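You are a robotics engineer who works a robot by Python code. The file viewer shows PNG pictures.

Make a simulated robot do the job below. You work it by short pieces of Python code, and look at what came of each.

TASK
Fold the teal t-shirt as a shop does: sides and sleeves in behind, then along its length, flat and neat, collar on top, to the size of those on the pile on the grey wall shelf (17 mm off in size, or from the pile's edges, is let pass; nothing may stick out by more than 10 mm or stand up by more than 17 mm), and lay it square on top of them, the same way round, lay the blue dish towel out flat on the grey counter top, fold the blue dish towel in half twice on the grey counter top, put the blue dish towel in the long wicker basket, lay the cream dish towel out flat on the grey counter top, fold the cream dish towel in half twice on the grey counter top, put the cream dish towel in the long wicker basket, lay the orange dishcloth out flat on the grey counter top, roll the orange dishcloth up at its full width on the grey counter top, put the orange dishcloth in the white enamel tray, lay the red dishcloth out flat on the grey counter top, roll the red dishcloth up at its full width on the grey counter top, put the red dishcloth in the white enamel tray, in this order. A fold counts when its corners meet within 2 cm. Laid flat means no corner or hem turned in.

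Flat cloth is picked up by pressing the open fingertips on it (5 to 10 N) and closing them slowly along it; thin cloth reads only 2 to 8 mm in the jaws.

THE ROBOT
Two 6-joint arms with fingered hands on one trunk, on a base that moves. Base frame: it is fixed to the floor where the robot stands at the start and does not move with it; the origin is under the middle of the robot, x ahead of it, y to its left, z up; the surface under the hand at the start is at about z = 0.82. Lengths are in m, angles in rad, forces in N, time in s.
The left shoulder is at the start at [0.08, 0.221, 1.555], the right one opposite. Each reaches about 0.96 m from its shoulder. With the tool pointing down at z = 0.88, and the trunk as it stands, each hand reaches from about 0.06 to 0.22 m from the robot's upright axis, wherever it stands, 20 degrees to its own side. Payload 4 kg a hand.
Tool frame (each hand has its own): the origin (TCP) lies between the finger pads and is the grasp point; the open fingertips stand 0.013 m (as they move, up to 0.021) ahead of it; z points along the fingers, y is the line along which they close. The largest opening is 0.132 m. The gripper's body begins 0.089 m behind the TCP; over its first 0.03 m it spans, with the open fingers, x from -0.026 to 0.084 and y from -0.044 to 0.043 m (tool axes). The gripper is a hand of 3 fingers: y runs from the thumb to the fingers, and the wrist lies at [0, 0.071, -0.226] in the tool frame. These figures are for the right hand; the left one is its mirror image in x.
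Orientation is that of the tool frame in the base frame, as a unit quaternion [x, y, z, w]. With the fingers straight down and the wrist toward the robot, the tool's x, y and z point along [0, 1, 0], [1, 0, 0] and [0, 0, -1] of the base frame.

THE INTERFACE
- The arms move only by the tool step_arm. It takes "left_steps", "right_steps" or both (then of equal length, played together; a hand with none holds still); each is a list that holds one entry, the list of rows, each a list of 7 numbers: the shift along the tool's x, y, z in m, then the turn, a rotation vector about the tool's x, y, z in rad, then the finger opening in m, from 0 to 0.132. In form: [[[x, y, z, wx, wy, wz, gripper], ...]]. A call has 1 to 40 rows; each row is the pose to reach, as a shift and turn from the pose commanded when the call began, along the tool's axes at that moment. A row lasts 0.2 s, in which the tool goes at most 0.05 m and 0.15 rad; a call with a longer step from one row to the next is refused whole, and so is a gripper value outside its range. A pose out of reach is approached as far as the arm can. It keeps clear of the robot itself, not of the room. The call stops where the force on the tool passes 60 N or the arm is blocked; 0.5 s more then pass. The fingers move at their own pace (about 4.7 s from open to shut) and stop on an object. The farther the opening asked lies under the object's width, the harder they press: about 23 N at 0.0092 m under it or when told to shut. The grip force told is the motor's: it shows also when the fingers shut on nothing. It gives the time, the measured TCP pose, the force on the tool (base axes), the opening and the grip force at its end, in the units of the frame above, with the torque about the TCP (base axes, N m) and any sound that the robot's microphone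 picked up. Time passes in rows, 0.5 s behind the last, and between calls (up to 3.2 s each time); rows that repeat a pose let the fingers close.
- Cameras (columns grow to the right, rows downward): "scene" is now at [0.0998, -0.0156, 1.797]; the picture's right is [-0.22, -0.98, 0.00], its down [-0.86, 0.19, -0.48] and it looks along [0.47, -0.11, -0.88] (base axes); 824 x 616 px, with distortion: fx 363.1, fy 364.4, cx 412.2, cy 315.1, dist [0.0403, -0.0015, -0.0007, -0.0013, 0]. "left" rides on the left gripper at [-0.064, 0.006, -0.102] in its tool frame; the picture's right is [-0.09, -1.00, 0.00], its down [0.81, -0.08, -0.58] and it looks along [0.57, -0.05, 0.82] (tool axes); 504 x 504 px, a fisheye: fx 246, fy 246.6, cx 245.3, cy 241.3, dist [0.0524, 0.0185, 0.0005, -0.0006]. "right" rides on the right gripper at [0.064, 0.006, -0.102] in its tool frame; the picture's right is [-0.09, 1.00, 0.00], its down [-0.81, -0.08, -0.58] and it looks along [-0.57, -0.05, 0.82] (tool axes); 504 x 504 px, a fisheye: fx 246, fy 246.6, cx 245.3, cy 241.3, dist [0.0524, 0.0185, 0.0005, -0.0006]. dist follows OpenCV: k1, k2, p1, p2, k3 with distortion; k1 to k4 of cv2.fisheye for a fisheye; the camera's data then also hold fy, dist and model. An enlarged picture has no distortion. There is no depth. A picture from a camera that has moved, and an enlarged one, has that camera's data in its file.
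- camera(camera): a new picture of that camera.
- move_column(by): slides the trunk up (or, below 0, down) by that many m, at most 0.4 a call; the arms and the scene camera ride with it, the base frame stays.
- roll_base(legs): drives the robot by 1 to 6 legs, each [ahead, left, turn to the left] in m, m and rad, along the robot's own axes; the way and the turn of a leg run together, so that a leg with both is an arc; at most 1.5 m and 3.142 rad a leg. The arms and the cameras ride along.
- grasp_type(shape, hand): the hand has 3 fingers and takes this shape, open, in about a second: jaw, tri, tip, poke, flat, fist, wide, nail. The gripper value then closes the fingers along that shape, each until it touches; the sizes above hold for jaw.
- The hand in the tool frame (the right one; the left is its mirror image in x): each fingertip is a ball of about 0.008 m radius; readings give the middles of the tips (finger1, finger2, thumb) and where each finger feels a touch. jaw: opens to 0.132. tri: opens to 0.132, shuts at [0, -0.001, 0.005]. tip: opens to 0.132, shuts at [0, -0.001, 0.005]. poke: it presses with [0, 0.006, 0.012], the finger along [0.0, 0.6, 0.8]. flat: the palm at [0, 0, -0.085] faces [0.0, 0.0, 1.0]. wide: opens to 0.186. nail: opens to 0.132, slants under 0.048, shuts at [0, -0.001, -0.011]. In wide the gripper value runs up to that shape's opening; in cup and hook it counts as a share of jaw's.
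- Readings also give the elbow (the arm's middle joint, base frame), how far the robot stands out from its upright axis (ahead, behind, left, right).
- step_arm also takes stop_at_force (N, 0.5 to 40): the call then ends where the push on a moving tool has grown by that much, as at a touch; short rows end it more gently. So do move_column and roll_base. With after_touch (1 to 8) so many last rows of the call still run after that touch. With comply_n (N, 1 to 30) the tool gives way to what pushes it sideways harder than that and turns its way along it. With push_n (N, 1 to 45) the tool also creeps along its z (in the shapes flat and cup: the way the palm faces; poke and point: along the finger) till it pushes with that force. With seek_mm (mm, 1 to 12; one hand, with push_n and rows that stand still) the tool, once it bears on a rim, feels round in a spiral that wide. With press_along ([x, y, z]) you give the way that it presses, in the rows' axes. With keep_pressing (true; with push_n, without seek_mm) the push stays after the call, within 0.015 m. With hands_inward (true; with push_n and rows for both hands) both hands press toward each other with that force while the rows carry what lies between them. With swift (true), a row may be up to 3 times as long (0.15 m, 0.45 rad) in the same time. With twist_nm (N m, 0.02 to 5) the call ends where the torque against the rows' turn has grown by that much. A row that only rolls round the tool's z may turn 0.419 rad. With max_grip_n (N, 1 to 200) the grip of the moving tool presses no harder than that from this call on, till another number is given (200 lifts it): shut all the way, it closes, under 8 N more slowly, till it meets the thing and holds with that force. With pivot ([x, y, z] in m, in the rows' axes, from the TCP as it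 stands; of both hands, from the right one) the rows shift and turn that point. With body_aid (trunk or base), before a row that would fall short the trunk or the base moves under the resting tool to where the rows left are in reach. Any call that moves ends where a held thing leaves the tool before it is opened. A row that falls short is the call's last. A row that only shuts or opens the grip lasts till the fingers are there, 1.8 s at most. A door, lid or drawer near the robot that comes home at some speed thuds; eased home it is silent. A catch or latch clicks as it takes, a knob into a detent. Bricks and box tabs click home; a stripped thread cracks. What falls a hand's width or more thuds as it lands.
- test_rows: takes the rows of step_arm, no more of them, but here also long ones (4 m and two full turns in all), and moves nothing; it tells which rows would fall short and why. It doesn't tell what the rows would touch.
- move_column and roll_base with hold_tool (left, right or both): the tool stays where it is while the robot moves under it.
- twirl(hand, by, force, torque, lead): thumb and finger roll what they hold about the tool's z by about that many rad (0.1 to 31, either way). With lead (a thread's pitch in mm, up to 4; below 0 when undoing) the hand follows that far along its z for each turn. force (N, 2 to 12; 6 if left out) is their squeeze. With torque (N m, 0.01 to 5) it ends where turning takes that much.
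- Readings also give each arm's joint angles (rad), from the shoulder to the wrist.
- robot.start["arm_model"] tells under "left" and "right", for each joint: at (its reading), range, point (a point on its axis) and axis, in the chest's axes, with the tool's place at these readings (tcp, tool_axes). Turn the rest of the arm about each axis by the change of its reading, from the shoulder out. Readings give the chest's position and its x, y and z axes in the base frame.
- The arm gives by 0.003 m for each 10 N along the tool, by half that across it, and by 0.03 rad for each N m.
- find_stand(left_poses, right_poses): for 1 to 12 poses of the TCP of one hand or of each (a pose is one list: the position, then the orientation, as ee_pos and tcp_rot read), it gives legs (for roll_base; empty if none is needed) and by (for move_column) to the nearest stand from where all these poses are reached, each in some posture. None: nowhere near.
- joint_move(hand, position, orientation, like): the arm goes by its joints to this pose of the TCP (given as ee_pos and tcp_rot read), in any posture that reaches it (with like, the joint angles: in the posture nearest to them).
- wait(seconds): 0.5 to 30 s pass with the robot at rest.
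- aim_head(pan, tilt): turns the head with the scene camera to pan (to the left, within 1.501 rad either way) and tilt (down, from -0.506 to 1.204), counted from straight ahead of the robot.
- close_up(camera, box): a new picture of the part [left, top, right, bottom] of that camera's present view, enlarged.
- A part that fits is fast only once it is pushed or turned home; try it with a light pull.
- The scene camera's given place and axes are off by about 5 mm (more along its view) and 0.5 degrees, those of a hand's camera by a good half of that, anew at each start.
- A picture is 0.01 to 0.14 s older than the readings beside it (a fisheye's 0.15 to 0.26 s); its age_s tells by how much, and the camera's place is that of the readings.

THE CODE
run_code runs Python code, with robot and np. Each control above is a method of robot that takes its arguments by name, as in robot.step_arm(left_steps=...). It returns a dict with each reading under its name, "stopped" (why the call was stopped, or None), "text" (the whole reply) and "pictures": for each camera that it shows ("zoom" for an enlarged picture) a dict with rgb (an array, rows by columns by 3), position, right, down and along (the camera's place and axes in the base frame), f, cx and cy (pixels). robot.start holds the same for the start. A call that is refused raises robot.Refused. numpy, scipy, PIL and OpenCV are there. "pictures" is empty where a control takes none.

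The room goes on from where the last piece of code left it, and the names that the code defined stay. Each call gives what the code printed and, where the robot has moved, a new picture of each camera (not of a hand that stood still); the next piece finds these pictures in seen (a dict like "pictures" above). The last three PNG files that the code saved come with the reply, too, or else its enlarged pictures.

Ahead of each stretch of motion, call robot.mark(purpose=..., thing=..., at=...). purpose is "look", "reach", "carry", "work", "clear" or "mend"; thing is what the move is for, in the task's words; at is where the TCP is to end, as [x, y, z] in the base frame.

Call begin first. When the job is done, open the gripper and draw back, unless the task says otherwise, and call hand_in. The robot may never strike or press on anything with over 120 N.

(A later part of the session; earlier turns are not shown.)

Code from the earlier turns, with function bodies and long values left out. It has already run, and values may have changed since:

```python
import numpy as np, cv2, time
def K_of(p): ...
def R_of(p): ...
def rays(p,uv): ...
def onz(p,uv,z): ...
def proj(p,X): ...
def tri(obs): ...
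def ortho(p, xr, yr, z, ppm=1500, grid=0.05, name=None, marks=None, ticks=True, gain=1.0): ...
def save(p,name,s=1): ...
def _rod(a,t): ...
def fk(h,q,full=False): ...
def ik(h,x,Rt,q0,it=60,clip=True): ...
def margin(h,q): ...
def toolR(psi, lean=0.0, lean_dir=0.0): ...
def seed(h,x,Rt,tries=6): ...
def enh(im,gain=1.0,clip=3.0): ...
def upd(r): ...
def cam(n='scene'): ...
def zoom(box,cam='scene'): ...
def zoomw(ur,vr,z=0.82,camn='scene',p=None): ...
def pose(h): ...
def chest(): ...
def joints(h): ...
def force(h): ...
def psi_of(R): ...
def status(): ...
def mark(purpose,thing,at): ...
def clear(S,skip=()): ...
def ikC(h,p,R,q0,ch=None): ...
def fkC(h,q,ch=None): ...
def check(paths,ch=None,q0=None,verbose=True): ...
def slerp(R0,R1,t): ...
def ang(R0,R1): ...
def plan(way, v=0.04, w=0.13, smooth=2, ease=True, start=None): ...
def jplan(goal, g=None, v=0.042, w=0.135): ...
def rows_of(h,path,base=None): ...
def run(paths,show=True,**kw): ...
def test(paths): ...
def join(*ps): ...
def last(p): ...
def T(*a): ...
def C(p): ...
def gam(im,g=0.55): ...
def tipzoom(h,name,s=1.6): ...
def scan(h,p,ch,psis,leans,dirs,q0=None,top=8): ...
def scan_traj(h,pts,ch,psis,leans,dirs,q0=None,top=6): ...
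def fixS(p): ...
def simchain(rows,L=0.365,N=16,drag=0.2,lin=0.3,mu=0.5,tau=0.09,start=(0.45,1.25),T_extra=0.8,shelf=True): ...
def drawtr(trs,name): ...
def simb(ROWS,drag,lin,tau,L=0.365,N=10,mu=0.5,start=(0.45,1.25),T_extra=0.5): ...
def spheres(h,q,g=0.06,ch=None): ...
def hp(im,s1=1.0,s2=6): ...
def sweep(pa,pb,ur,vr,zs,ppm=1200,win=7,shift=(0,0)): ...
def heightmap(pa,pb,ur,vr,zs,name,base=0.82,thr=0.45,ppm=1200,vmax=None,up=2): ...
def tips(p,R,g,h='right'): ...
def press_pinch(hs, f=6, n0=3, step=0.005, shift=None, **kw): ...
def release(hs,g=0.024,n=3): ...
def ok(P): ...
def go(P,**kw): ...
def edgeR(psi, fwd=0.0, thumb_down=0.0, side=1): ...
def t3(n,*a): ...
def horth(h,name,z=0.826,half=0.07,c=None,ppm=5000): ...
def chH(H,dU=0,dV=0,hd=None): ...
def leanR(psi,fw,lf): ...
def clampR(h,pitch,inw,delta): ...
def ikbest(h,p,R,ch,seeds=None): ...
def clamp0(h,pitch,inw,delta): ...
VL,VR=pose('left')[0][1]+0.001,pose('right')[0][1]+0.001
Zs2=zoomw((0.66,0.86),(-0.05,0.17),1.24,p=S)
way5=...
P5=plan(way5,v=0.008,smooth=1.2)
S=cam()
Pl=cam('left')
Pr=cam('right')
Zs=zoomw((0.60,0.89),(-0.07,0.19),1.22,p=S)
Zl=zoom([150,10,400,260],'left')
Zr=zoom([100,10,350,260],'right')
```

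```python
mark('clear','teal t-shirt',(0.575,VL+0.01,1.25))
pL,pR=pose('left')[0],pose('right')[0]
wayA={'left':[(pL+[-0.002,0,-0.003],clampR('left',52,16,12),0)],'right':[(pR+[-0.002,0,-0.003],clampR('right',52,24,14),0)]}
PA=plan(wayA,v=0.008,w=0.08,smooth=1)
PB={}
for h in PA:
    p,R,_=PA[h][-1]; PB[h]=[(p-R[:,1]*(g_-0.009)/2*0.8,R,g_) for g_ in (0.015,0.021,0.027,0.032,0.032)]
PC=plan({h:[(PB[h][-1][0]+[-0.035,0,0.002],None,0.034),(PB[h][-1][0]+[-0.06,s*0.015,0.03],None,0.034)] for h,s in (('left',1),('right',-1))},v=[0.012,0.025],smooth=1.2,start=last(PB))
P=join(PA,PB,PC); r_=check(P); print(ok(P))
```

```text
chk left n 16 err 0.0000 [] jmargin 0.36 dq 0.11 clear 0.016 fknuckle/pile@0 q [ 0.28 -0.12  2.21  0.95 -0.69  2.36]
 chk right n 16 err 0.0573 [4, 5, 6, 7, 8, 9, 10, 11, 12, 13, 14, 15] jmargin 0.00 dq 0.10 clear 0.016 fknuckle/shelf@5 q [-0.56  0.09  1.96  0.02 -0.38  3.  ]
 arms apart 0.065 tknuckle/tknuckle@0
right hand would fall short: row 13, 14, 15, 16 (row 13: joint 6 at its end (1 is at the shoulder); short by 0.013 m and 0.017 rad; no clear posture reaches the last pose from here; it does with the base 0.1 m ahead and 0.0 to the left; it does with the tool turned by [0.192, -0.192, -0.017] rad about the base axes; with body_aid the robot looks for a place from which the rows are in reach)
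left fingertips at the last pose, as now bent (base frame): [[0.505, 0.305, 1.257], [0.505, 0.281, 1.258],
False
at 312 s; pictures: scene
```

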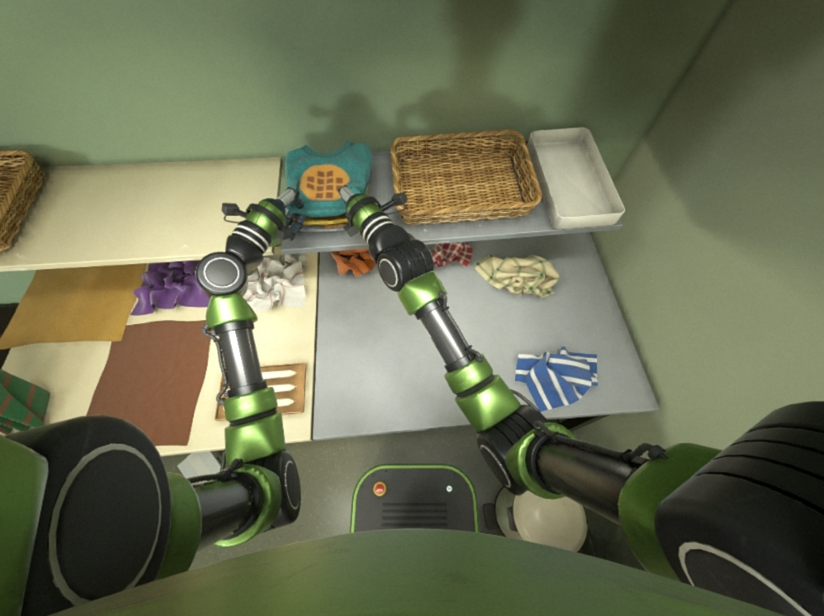

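```python
wayA={'left':[(pL+[-0.002,0,-0.003],clampR('left',52,16,14),0)],'right':[(pR+[-0.002,0,-0.003],clampR('right',53,28,17),0)]}
PA=plan(wayA,v=0.008,w=0.08,smooth=1)
PB={}
for h in PA:
    p,R,_=PA[h][-1]; PB[h]=[(p-R[:,1]*(g_-0.009)/2*0.8,R,g_) for g_ in (0.015,0.021,0.027,0.032,0.032)]
PC=plan({h:[(PB[h][-1][0]+[-0.035,0,0.002],clampR(h,52,iw,d1),0.034),(PB[h][-1][0]+[-0.06,s*0.015,0.035],clampR(h,46,iw,d2),0.034)] for h,s,iw,d1,d2 in (('left',1,16,16,24),('right',-1,29,22,32))},v=[0.012,0.025],smooth=1.2,start=last(PB))
P=join(PA,PB,PC); go(P,minclear=0.003)
S=cam(); Pl=cam('left'); Pr=cam('right')
Zs=zoomw((0.60,0.89),(-0.07,0.19),1.22,p=S); ortho(Zs,(0.58,0.90),(-0.09,0.20),1.225,2800,grid=0.02,name='b.png')
Zl=zoom([130,10,430,310],'left'); Zr=zoom([70,10,370,310],'right')
save(np.concatenate([enh(gam(Zl['rgb'],0.7),clip=2),enh(gam(Zr['rgb'],0.7),clip=2)],1),'a.png',1.6)
```

```text
chk left n 16 err 0.0000 [] jmargin 0.35 dq 0.15 clear 0.015 fknuckle/pile@0 q [ 0.32 -0.04  2.21  0.95 -0.93  2.29]
 chk right n 16 err 0.0001 [] jmargin 0.37 dq 0.15 clear 0.013 fknuckle/shelf@5 q [-0.45  0.14  1.95  0.71 -0.59  2.45]
 arms apart 0.064 tknuckle/tknuckle@0
left [0.5711 0.1305 1.2735] psi 145 z [ 0.69 -0.28 -0.67] F [-1.1 -1.2  0.6] w 0.0339 g 0.1 q [ 0.32 -0.04  2.22  0.95 -0.94  2.29]
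right [ 0.566  -0.0072  1.2738] psi -131 z [ 0.63  0.48 -0.61] F [1.3 0.1 0. ] w 0.0331 g 0.1 q [-0.46  0.13  1.96  0.7  -0.59  2.45]
chest [-0.0391 -0.0669  1.5842] hd -5.1 t 316.4 stopped None
at 316 s; pictures: scene, right, left, b.png, a.png
```

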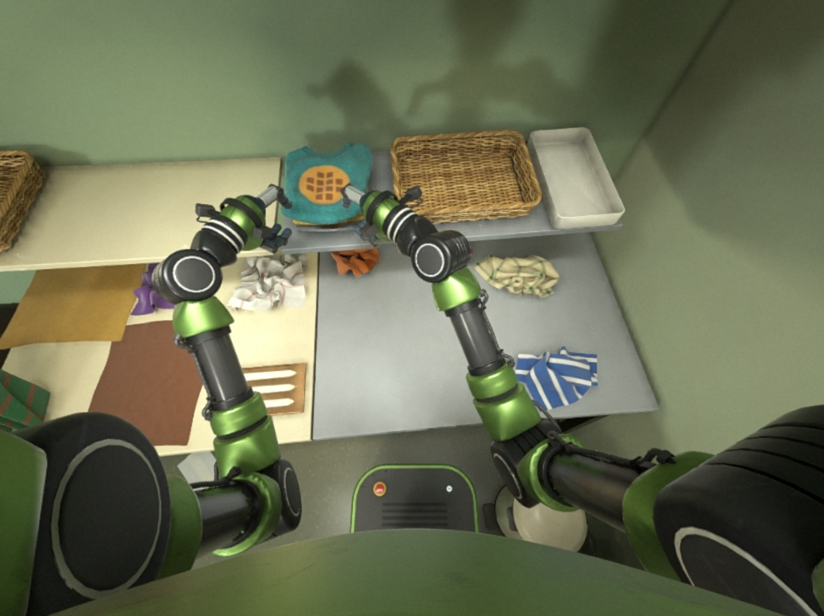

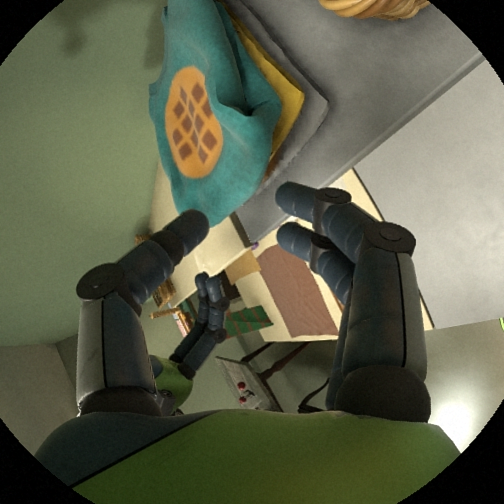

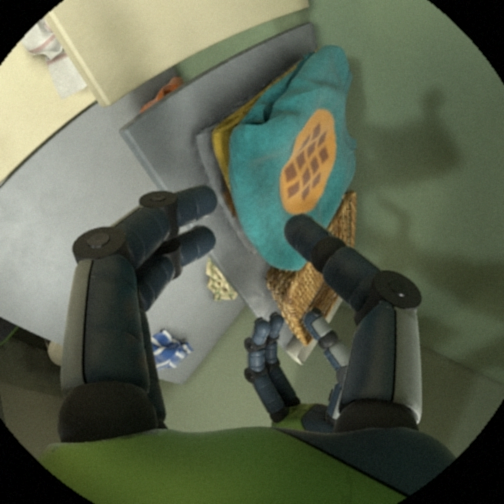

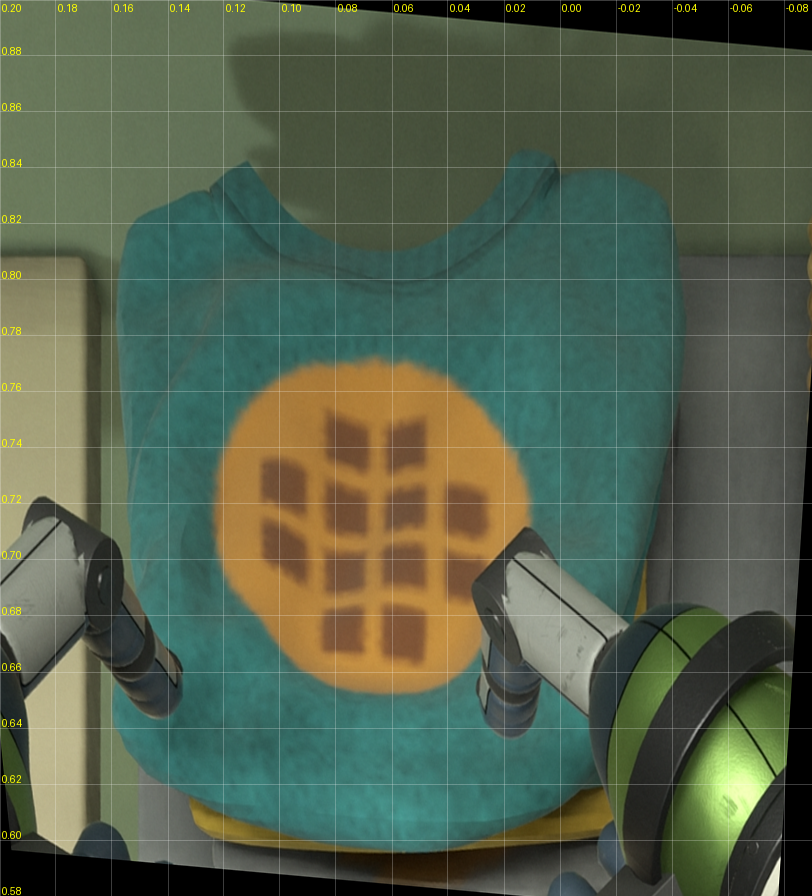

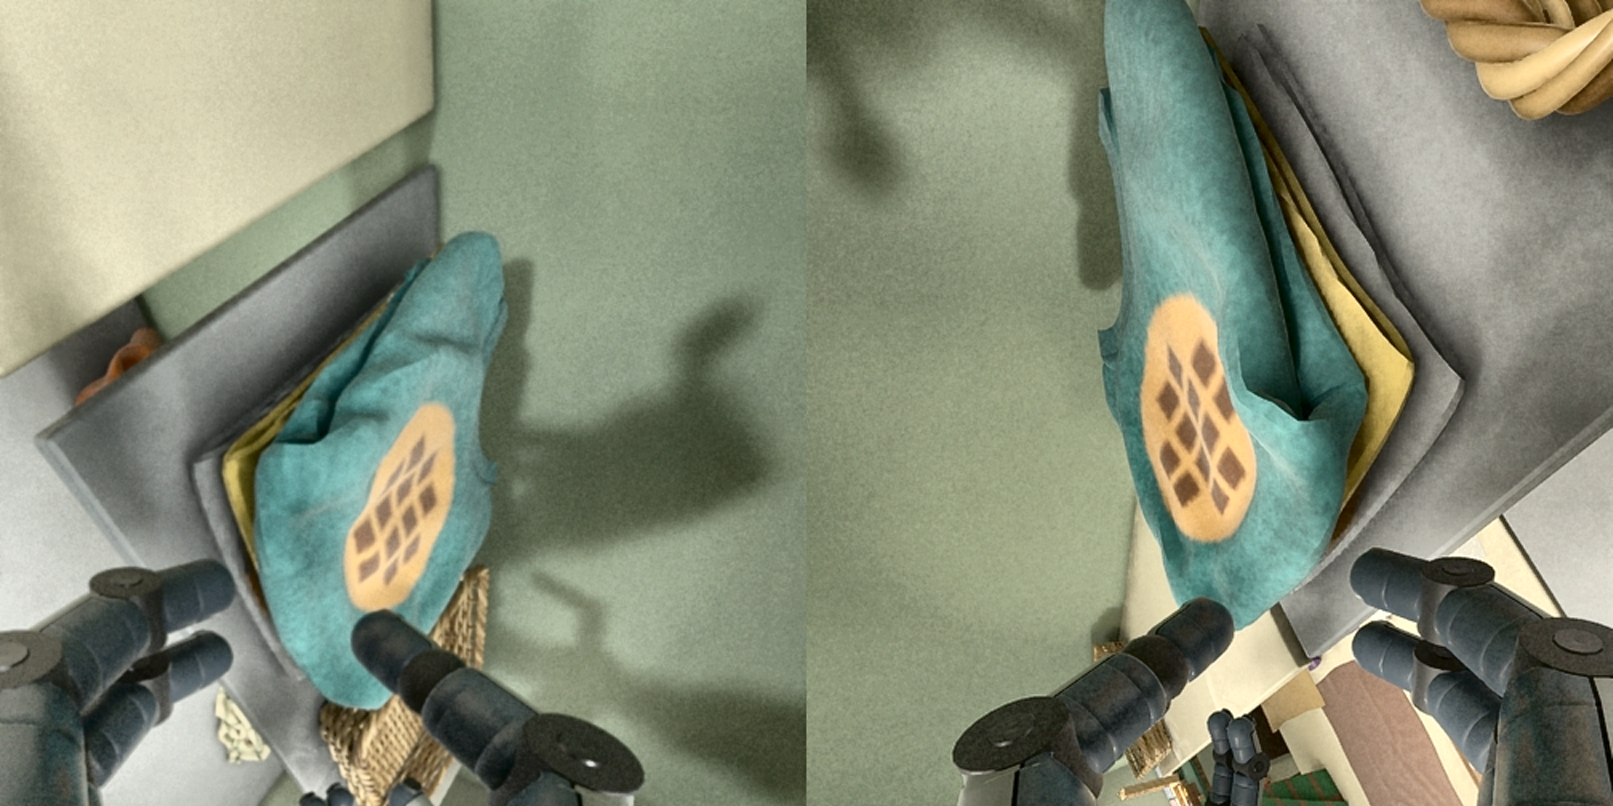

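```python
def tealmask(im):
    hsv=cv2.cvtColor(im,cv2.COLOR_RGB2HSV); return (hsv[...,0]>=80)&(hsv[...,0]<=98)&(hsv[...,1]>70)
def carve(pics,ur,vr,zr,maskf,step=0.002):
    us=np.arange(ur[0],ur[1],step); vs=np.arange(vr[0],vr[1],step); zs=np.arange(zr[0],zr[1],step)
    G=np.stack(np.meshgrid(us,vs,zs,indexing='ij'),-1).reshape(-1,3); keep=np.ones(len(G),bool)
    for p,m in pics:
        uv=proj(p,G); H_,W_=m.shape; ins=(uv[:,0]>=0)&(uv[:,0]<W_-1)&(uv[:,1]>=0)&(uv[:,1]<H_-1)
        k=np.ones(len(G),bool); k[ins]=m[np.round(uv[ins,1]).astype(int),np.round(uv[ins,0]).astype(int)]; keep&=k
    return us,vs,zs,keep.reshape(len(us),len(vs),len(zs))
ZsA,ZlA,ZrA=Zs,Zl,Zr
Zl2=zoomw((0.6,0.86),(-0.05,0.17),1.23,'left',Pl); Zr2=zoomw((0.6,0.86),(-0.05,0.17),1.23,'right',Pr)
ortho(Zl2,(0.58,0.90),(-0.09,0.20),1.228,2400,grid=0.02,name='a.png',gain=1.4); ortho(Zr2,(0.58,0.90),(-0.09,0.20),1.228,2400,grid=0.02,name='b.png',gain=1.4)
save(enh(Zs['rgb'],clip=2),'c.png',1.3)
print(Pl['position'],Pr['position'])
```

```text
[0.528  0.217  1.3448] [ 0.5413 -0.1072  1.3367]
at 316 s; pictures: a.png, b.png, c.png
```

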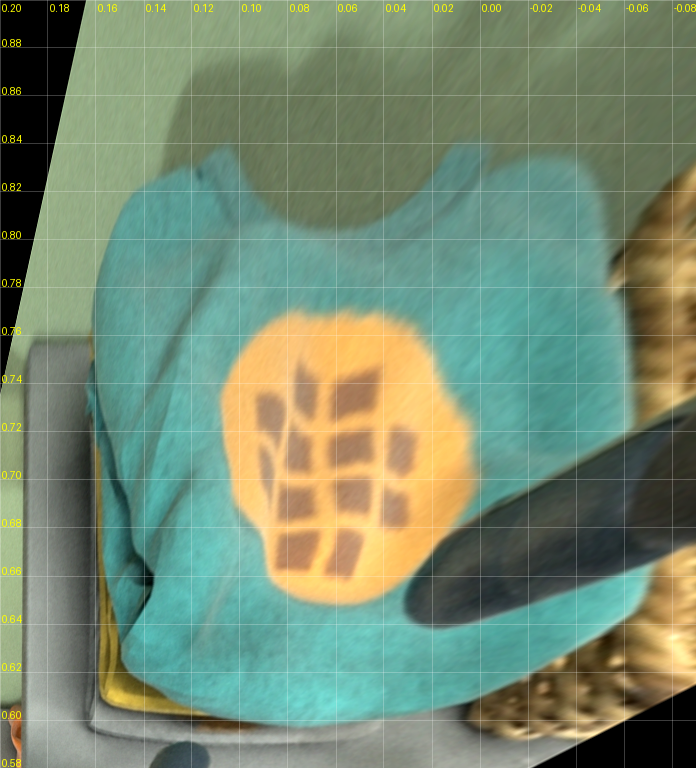

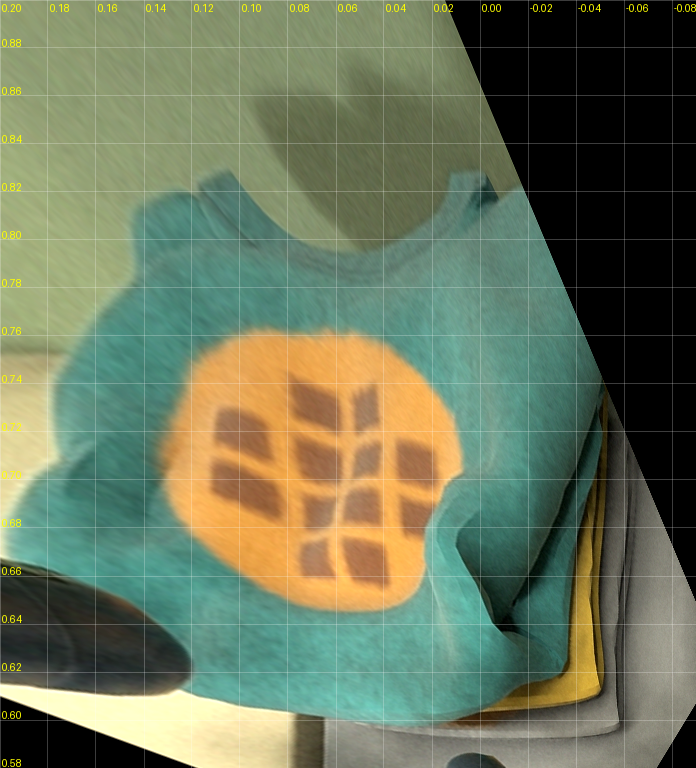

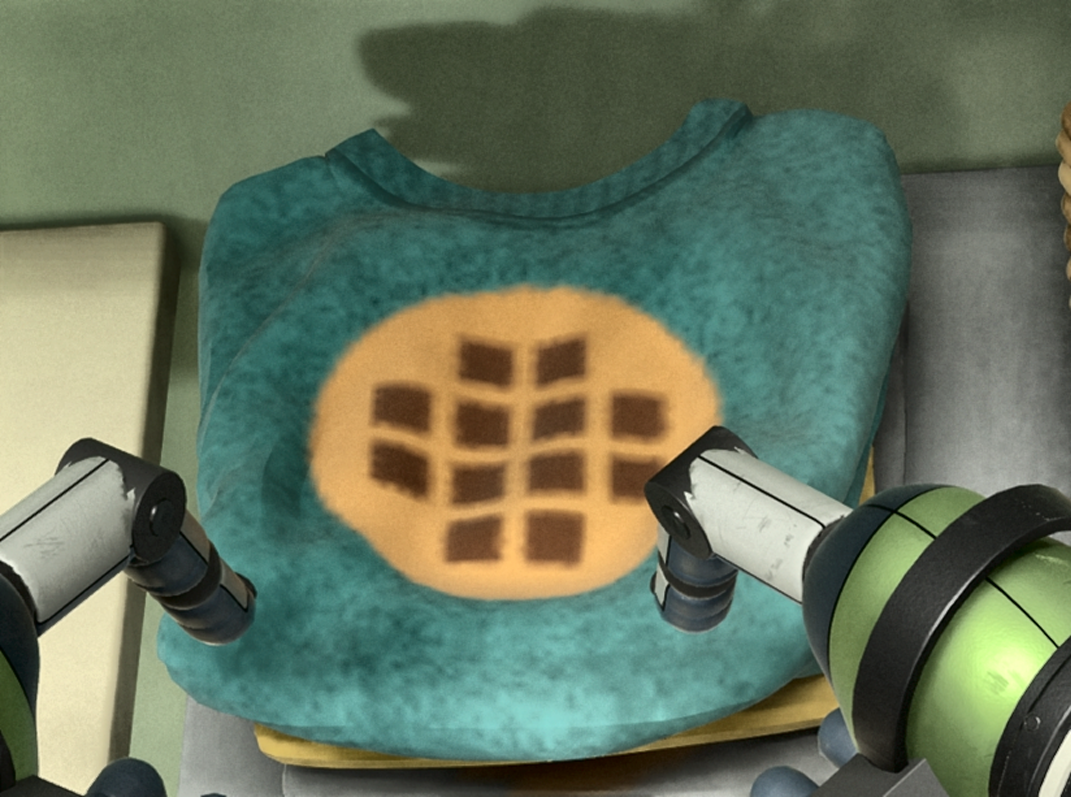

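```python
def tro(name,*obs):
    # obs: (pic,(U,V),z) points read from ortho pictures
    A=np.zeros((3,3)); b=np.zeros(3); L=[]
    for p,uv,z in obs:
        o=np.array(p['position']); d=np.array([uv[0],uv[1],z])-o; d/=np.linalg.norm(d); M=np.eye(3)-np.outer(d,d); A+=M; b+=M@o; L.append((o,M))
    X=np.linalg.solve(A,b); print(name,X.round(4),[round(float(np.linalg.norm(M@(X-o))),4) for o,M in L]); return X
def oL(x,y): return (Pl,(0.90-y/2400,0.20-x/2400),1.228)
def oR(x,y): return (Pr,(0.90-y/2400,0.20-x/2400),1.228)
def oS(x,y): return (S,(0.90-y/2800,0.20-x/2800),1.225)
tro('sq top L',oL(306,394),oR(315,406),oS(347,442))
tro('sq top R',oL(356,392),oR(366,408),oS(405,442))
tro('sq LL upper',oL(271,415),oR(243,432),oS(284,484))
tro('sq LL lower',oL(267,468),oR(246,490),oS(285,550))
tro('sq RR upper',oL(402,450),oR(416,462),oS(466,511))
tro('sq bot L',oL(297,552),oR(316,559),oS(343,631))
tro('sq bot R',oL(344,554),oR(366,563),oS(403,634))
tro('collar L',oL(226,148),oR(230,170),oS(248,161))
tro('collar R',oL(490,146),oR(488,178),oS(556,160))
tro('neck',oL(335,230),oR(352,253),oS(385,251))
tro('fold mid',oL(320,726),oR(400,726),oS(400,852))
tro('fold L corner',oL(122,662),oS(113,720))
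tro('sh L',oL(132,192),oR(134,208),oS(132,220))
tro('sh R',oL(585,166),oS(664,190))
Zs2=zoomw((0.61,0.85),(-0.05,0.17),1.23,p=S)
heightmap(Zs2,Zl2,(0.60,0.86),(-0.06,0.17),np.arange(1.20,1.28,0.001),'a.png',base=1.202,ppm=1300,thr=0.3)
heightmap(Zs2,Zr2,(0.60,0.86),(-0.06,0.17),np.arange(1.20,1.28,0.001),'b.png',base=1.202,ppm=1300,thr=0.3)
```

```text
sq top L [0.7361 0.0735 1.2276] [0.0011, 0.0024, 0.0025]
sq top R [0.7366 0.0529 1.2273] [0.0013, 0.0028, 0.0026]
sq LL upper [0.7167 0.0946 1.2328] [0.0015, 0.0025, 0.0018]
sq LL lower [0.6953 0.0954 1.2318] [0.0022, 0.0028, 0.0009]
sq RR upper [0.7139 0.0318 1.2264] [0.001, 0.0023, 0.0019]
sq bot L [0.672  0.0754 1.2259] [0.0011, 0.002, 0.0021]
sq bot R [0.6714 0.0546 1.2253] [0.001, 0.0021, 0.0018]
collar L [0.8351 0.1083 1.2284] [0.0015, 0.0025, 0.0024]
collar R [ 0.835  -0.0003  1.2282] [0.0017, 0.0034, 0.0025]
neck [0.806  0.0604 1.2261] [0.0015, 0.0028, 0.0023]
fold mid [0.6042 0.055  1.2155] [0.0027, 0.0036, 0.0042]
fold L corner [0.6214 0.1532 1.2395] [0.0052, 0.0052]
sh L [0.8159 0.148  1.2287] [0.0022, 0.0022, 0.0033]
sh R [ 0.824  -0.0376  1.2309] [0.0003, 0.0003]
shift -0.003 median z 1.233
shift 0.004 median z 1.226
at 316 s; pictures: a.png, b.png
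```

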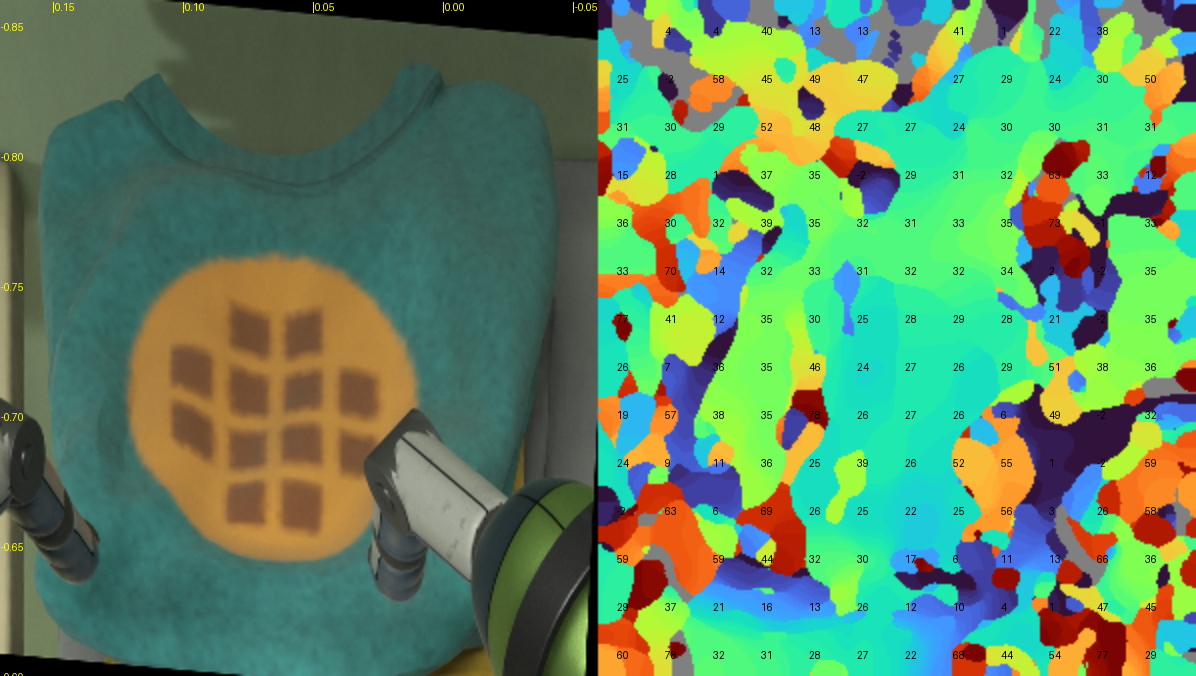

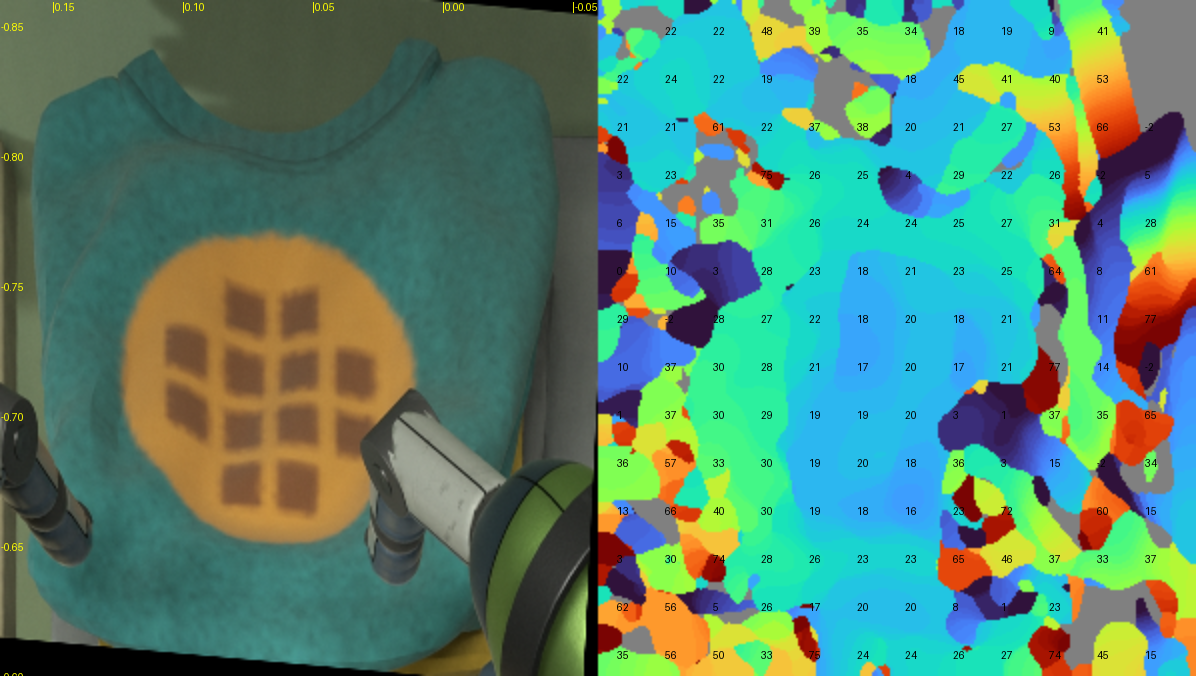

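```python
mark('work','teal t-shirt',(0.672,0.127,1.275))
RPL=leanR(145,6,-8); RPR=leanR(-132,6,8)
way={'left':[((0.615,0.13,1.295),leanR(145,25,-12),0.03),((0.672,0.127,1.278),RPL,0.03)],
     'right':[((0.615,-0.008,1.295),leanR(-131,25,18),0.03),((0.678,-0.006,1.278),RPR,0.03)]}
P=plan(way,v=0.025,smooth=1.5); r_=check(P); print(ok(P))
```

```text
chk left n 8 err 0.0000 [] jmargin 0.35 dq 0.14 clear 0.077 fknuckle/shelf@0 q [ 0.18  0.62  1.64  0.55 -1.55  2.65]
 chk right n 8 err 0.0001 [] jmargin 0.32 dq 0.18 clear 0.044 fknuckle/basket@4 q [-0.42  0.84  1.21  0.41 -1.28  2.69]
 arms apart 0.040 tknuckle/tknuckle@7
True
at 316 s; pictures: scene
```

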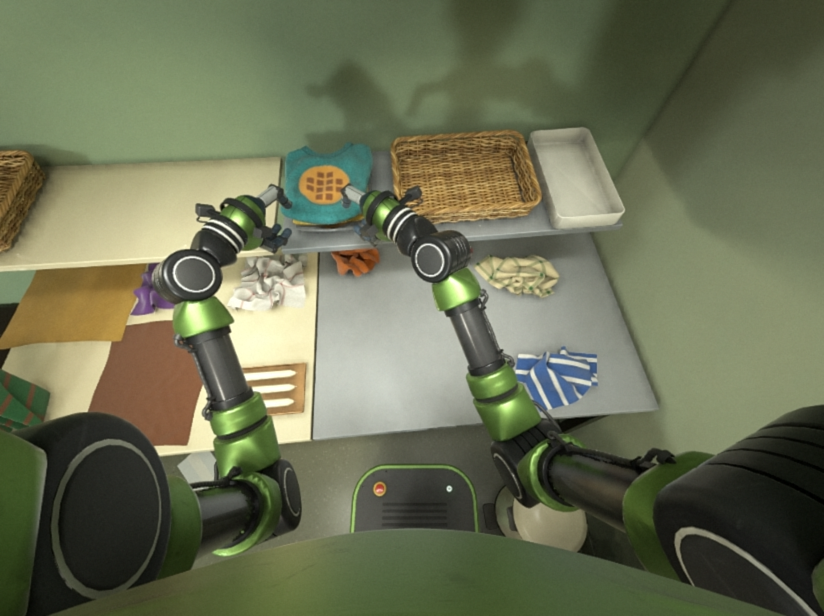

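```python
go(P)
S=cam(); Pl=cam('left'); Pr=cam('right')
print(Pl['position'],Pr['position'])
ortho(Pl,(0.58,0.90),(-0.09,0.20),1.228,2400,grid=0.02,name='a.png',gain=1.4); ortho(Pr,(0.58,0.90),(-0.09,0.20),1.228,2400,grid=0.02,name='b.png',gain=1.4)
Zl=zoom([80,30,430,380],'left'); Zr=zoom([70,30,420,380],'right')
save(np.concatenate([enh(gam(Zl['rgb'],0.7),clip=2),enh(gam(Zr['rgb'],0.7),clip=2)],1),'c.png',1.6)
```

```text
chk left n 8 err 0.0000 [] jmargin 0.35 dq 0.14 clear 0.077 fknuckle/shelf@0 q [ 0.18  0.62  1.64  0.55 -1.55  2.65]
 chk right n 8 err 0.0001 [] jmargin 0.32 dq 0.18 clear 0.044 fknuckle/basket@4 q [-0.42  0.84  1.21  0.41 -1.28  2.69]
 arms apart 0.040 tknuckle/tknuckle@7
left [0.6727 0.1273 1.2781] psi 145 z [ 0.11 -0.14 -0.98] F [-0.6 -0.5  0.7] w 0.0306 g 0.0 q [ 0.19  0.61  1.66  0.55 -1.56  2.66]
right [ 0.6786 -0.0054  1.2779] psi -132 z [ 0.11  0.14 -0.98] F [0.9 0.3 0. ] w 0.0301 g 0.0 q [-0.43  0.83  1.24  0.4  -1.29  2.69]
chest [-0.0365 -0.0665  1.5842] hd -5.1 t 319.3 stopped None
[0.6941 0.1963 1.3742] [ 0.7107 -0.0669  1.3758]
at 319 s; pictures: scene, right, left, a.png, b.png, c.png
```

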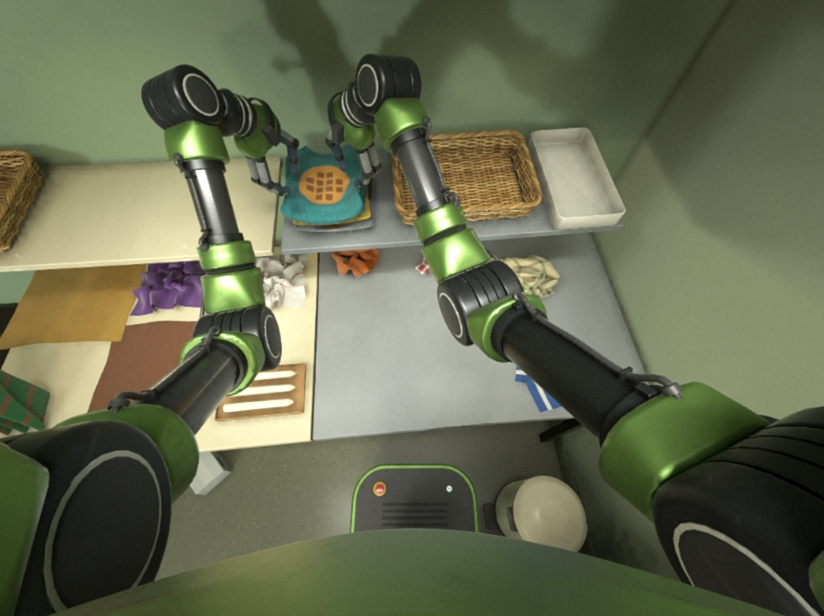

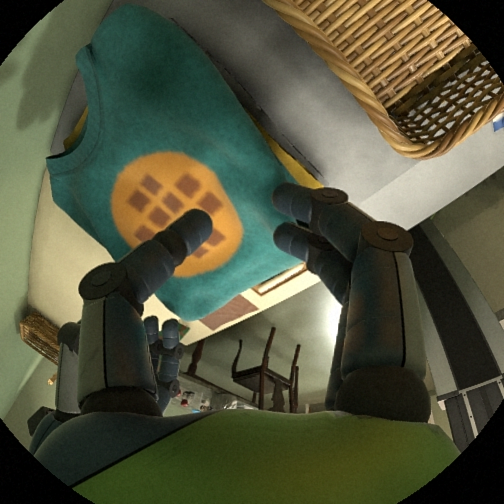

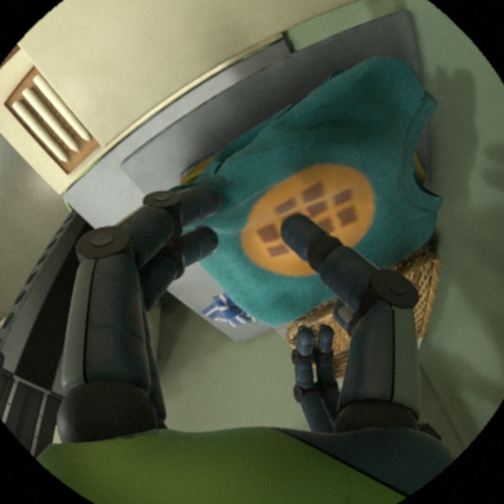

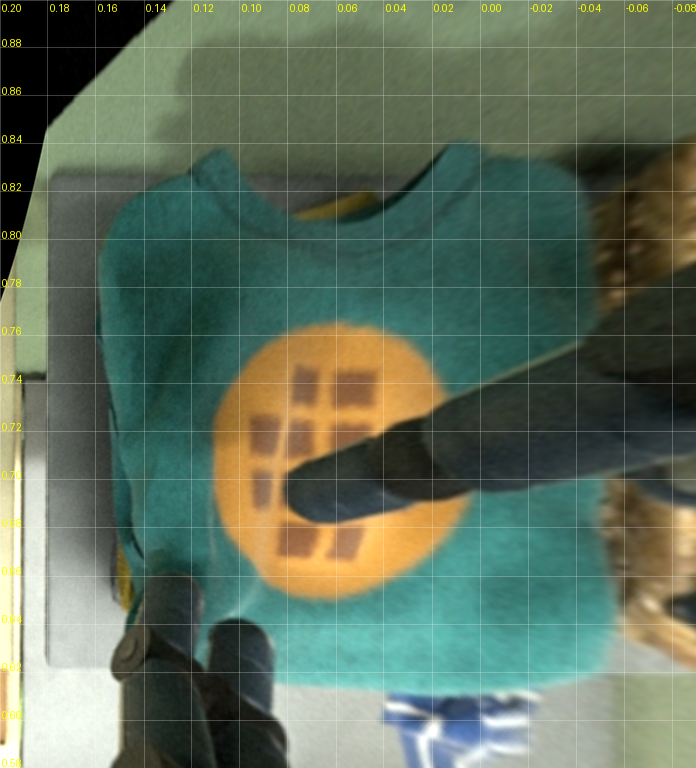

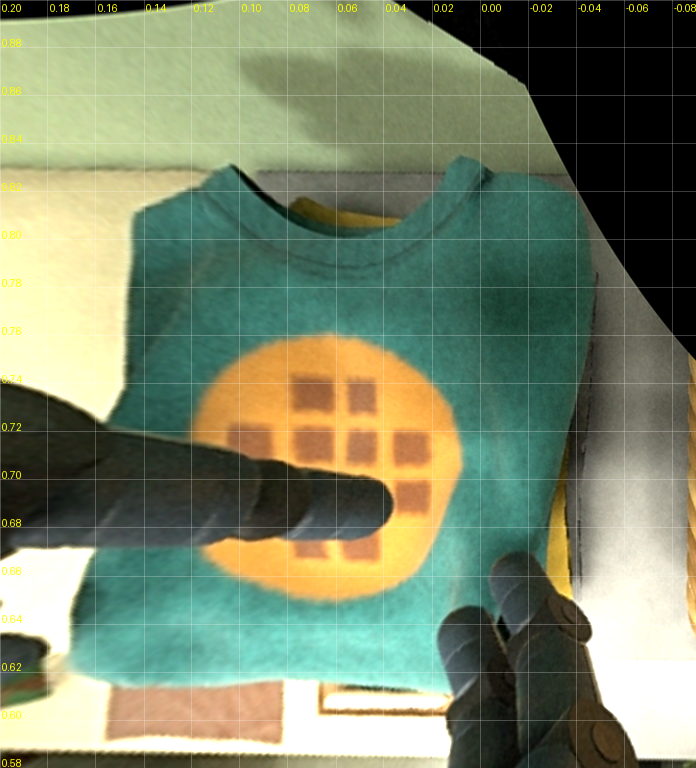

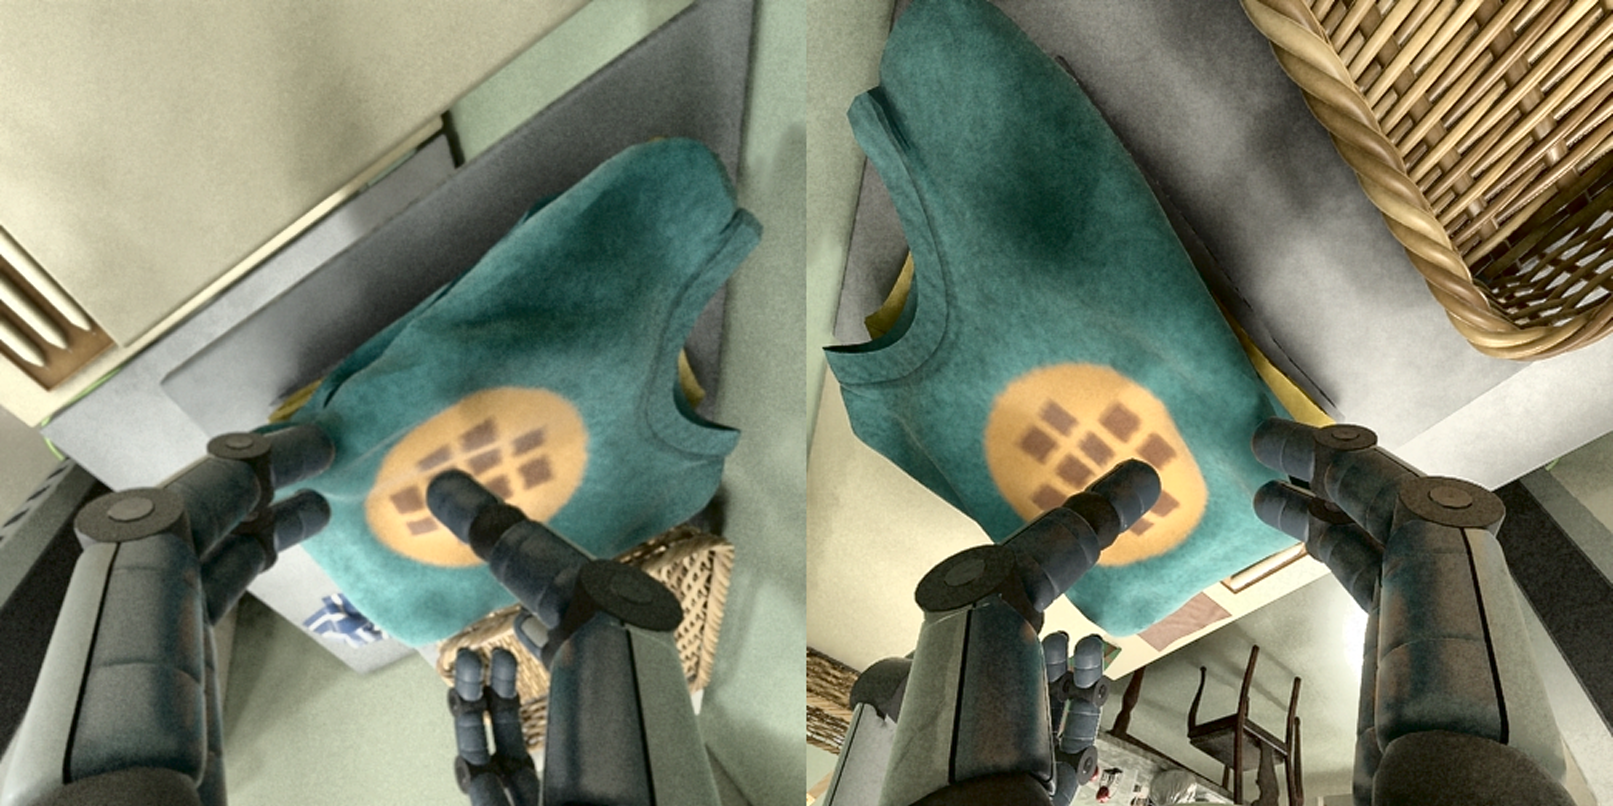

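```python
mark('work','teal t-shirt',(0.672,0.123,1.228))
way={'left':[((0.672,0.123,1.26),None,0.022),((0.672,0.123,1.232),None,0.02)],'right':[((0.678,-0.003,1.26),None,0.022),((0.678,-0.003,1.232),None,0.02)]}
go(plan(way,v=0.012,smooth=1),show=False)
run({h:[(*pose(h),0.02)]*8 for h in way},push_n=8)
ZlP=zoom([80,30,430,380],'left'); ZrP=zoom([70,30,420,380],'right')
go(plan({'left':[((0.675,0.125,1.26),None,0.022),((0.70,0.15,1.285),leanR(130,12,-14),0.02)],'right':[((0.68,-0.003,1.26),None,0.024),((0.70,-0.008,1.29),leanR(-118,12,10),0.05)]},v=0.025,smooth=1))
S=cam(); Pl=cam('left'); Pr=cam('right')
Zs=zoomw((0.60,0.89),(-0.07,0.19),1.22,p=S); save(enh(Zs['rgb'],clip=2),'a.png',1.3)
Zl=zoom([80,30,430,380],'left'); Zr=zoom([70,30,420,380],'right')
save(np.concatenate([np.concatenate([enh(gam(a['rgb'],0.7),clip=2) for a in r],1) for r in ((ZlP,ZrP),(Zl,Zr))],0),'c.png',1.3)
```

```text
chk left n 5 err 0.0000 [] jmargin 0.35 dq 0.02 clear 0.036 fknuckle/pile@4 q [ 0.18  0.55  1.61  0.54 -1.46  2.61]
 chk right n 5 err 0.0000 [] jmargin 0.32 dq 0.02 clear 0.016 fknuckle/basket@4 q [-0.43  0.79  1.17  0.42 -1.19  2.65]
 arms apart 0.036 tknuckle/tknuckle@2
left [0.6722 0.1224 1.2252] psi 145 z [ 0.11 -0.13 -0.99] F [-1.6  1.9  7.7] w 0.0174 g 0.2 q [ 0.18  0.54  1.61  0.54 -1.45  2.6 ]
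right [ 0.678  -0.0031  1.2246] psi -132 z [ 0.11  0.14 -0.98] F [ 1.  -2.1  7.3] w 0.0157 g 0.4 q [-0.43  0.78  1.17  0.42 -1.18  2.64]
chest [-0.0393 -0.0668  1.5843] hd -5.1 t 323.4 stopped None
 chk left n 5 err 0.0000 [] jmargin 0.39 dq 0.12 clear 0.040 fknuckle/pile@0 q [ 0.28  0.67  1.51  0.84 -1.53  2.33]
 chk right n 5 err 0.0001 [] jmargin 0.36 dq 0.12 clear 0.017 fknuckle/basket@0 q [-0.39  0.86  1.17  0.58 -1.27  2.37]
 arms apart 0.036 tknuckle/tknuckle@0
left [0.7007 0.15   1.2818] psi 130 z [ 0.21 -0.25 -0.95] F [-0.6 -1.1  0.3] w 0.0202 g 0.1 q [ 0.29  0.65  1.53  0.85 -1.53  2.34]
right [ 0.7015 -0.0074  1.2868] psi -117 z [ 0.21  0.17 -0.96] F [ 1.4  0.  -0.2] w 0.0488 g 0.0 q [-0.39  0.85  1.19  0.58 -1.27  2.38]
chest [-0.0363 -0.0664  1.5842] hd -5.1 t 325.1 stopped None
at 325 s; pictures: scene, right, left, a.png, c.png
```

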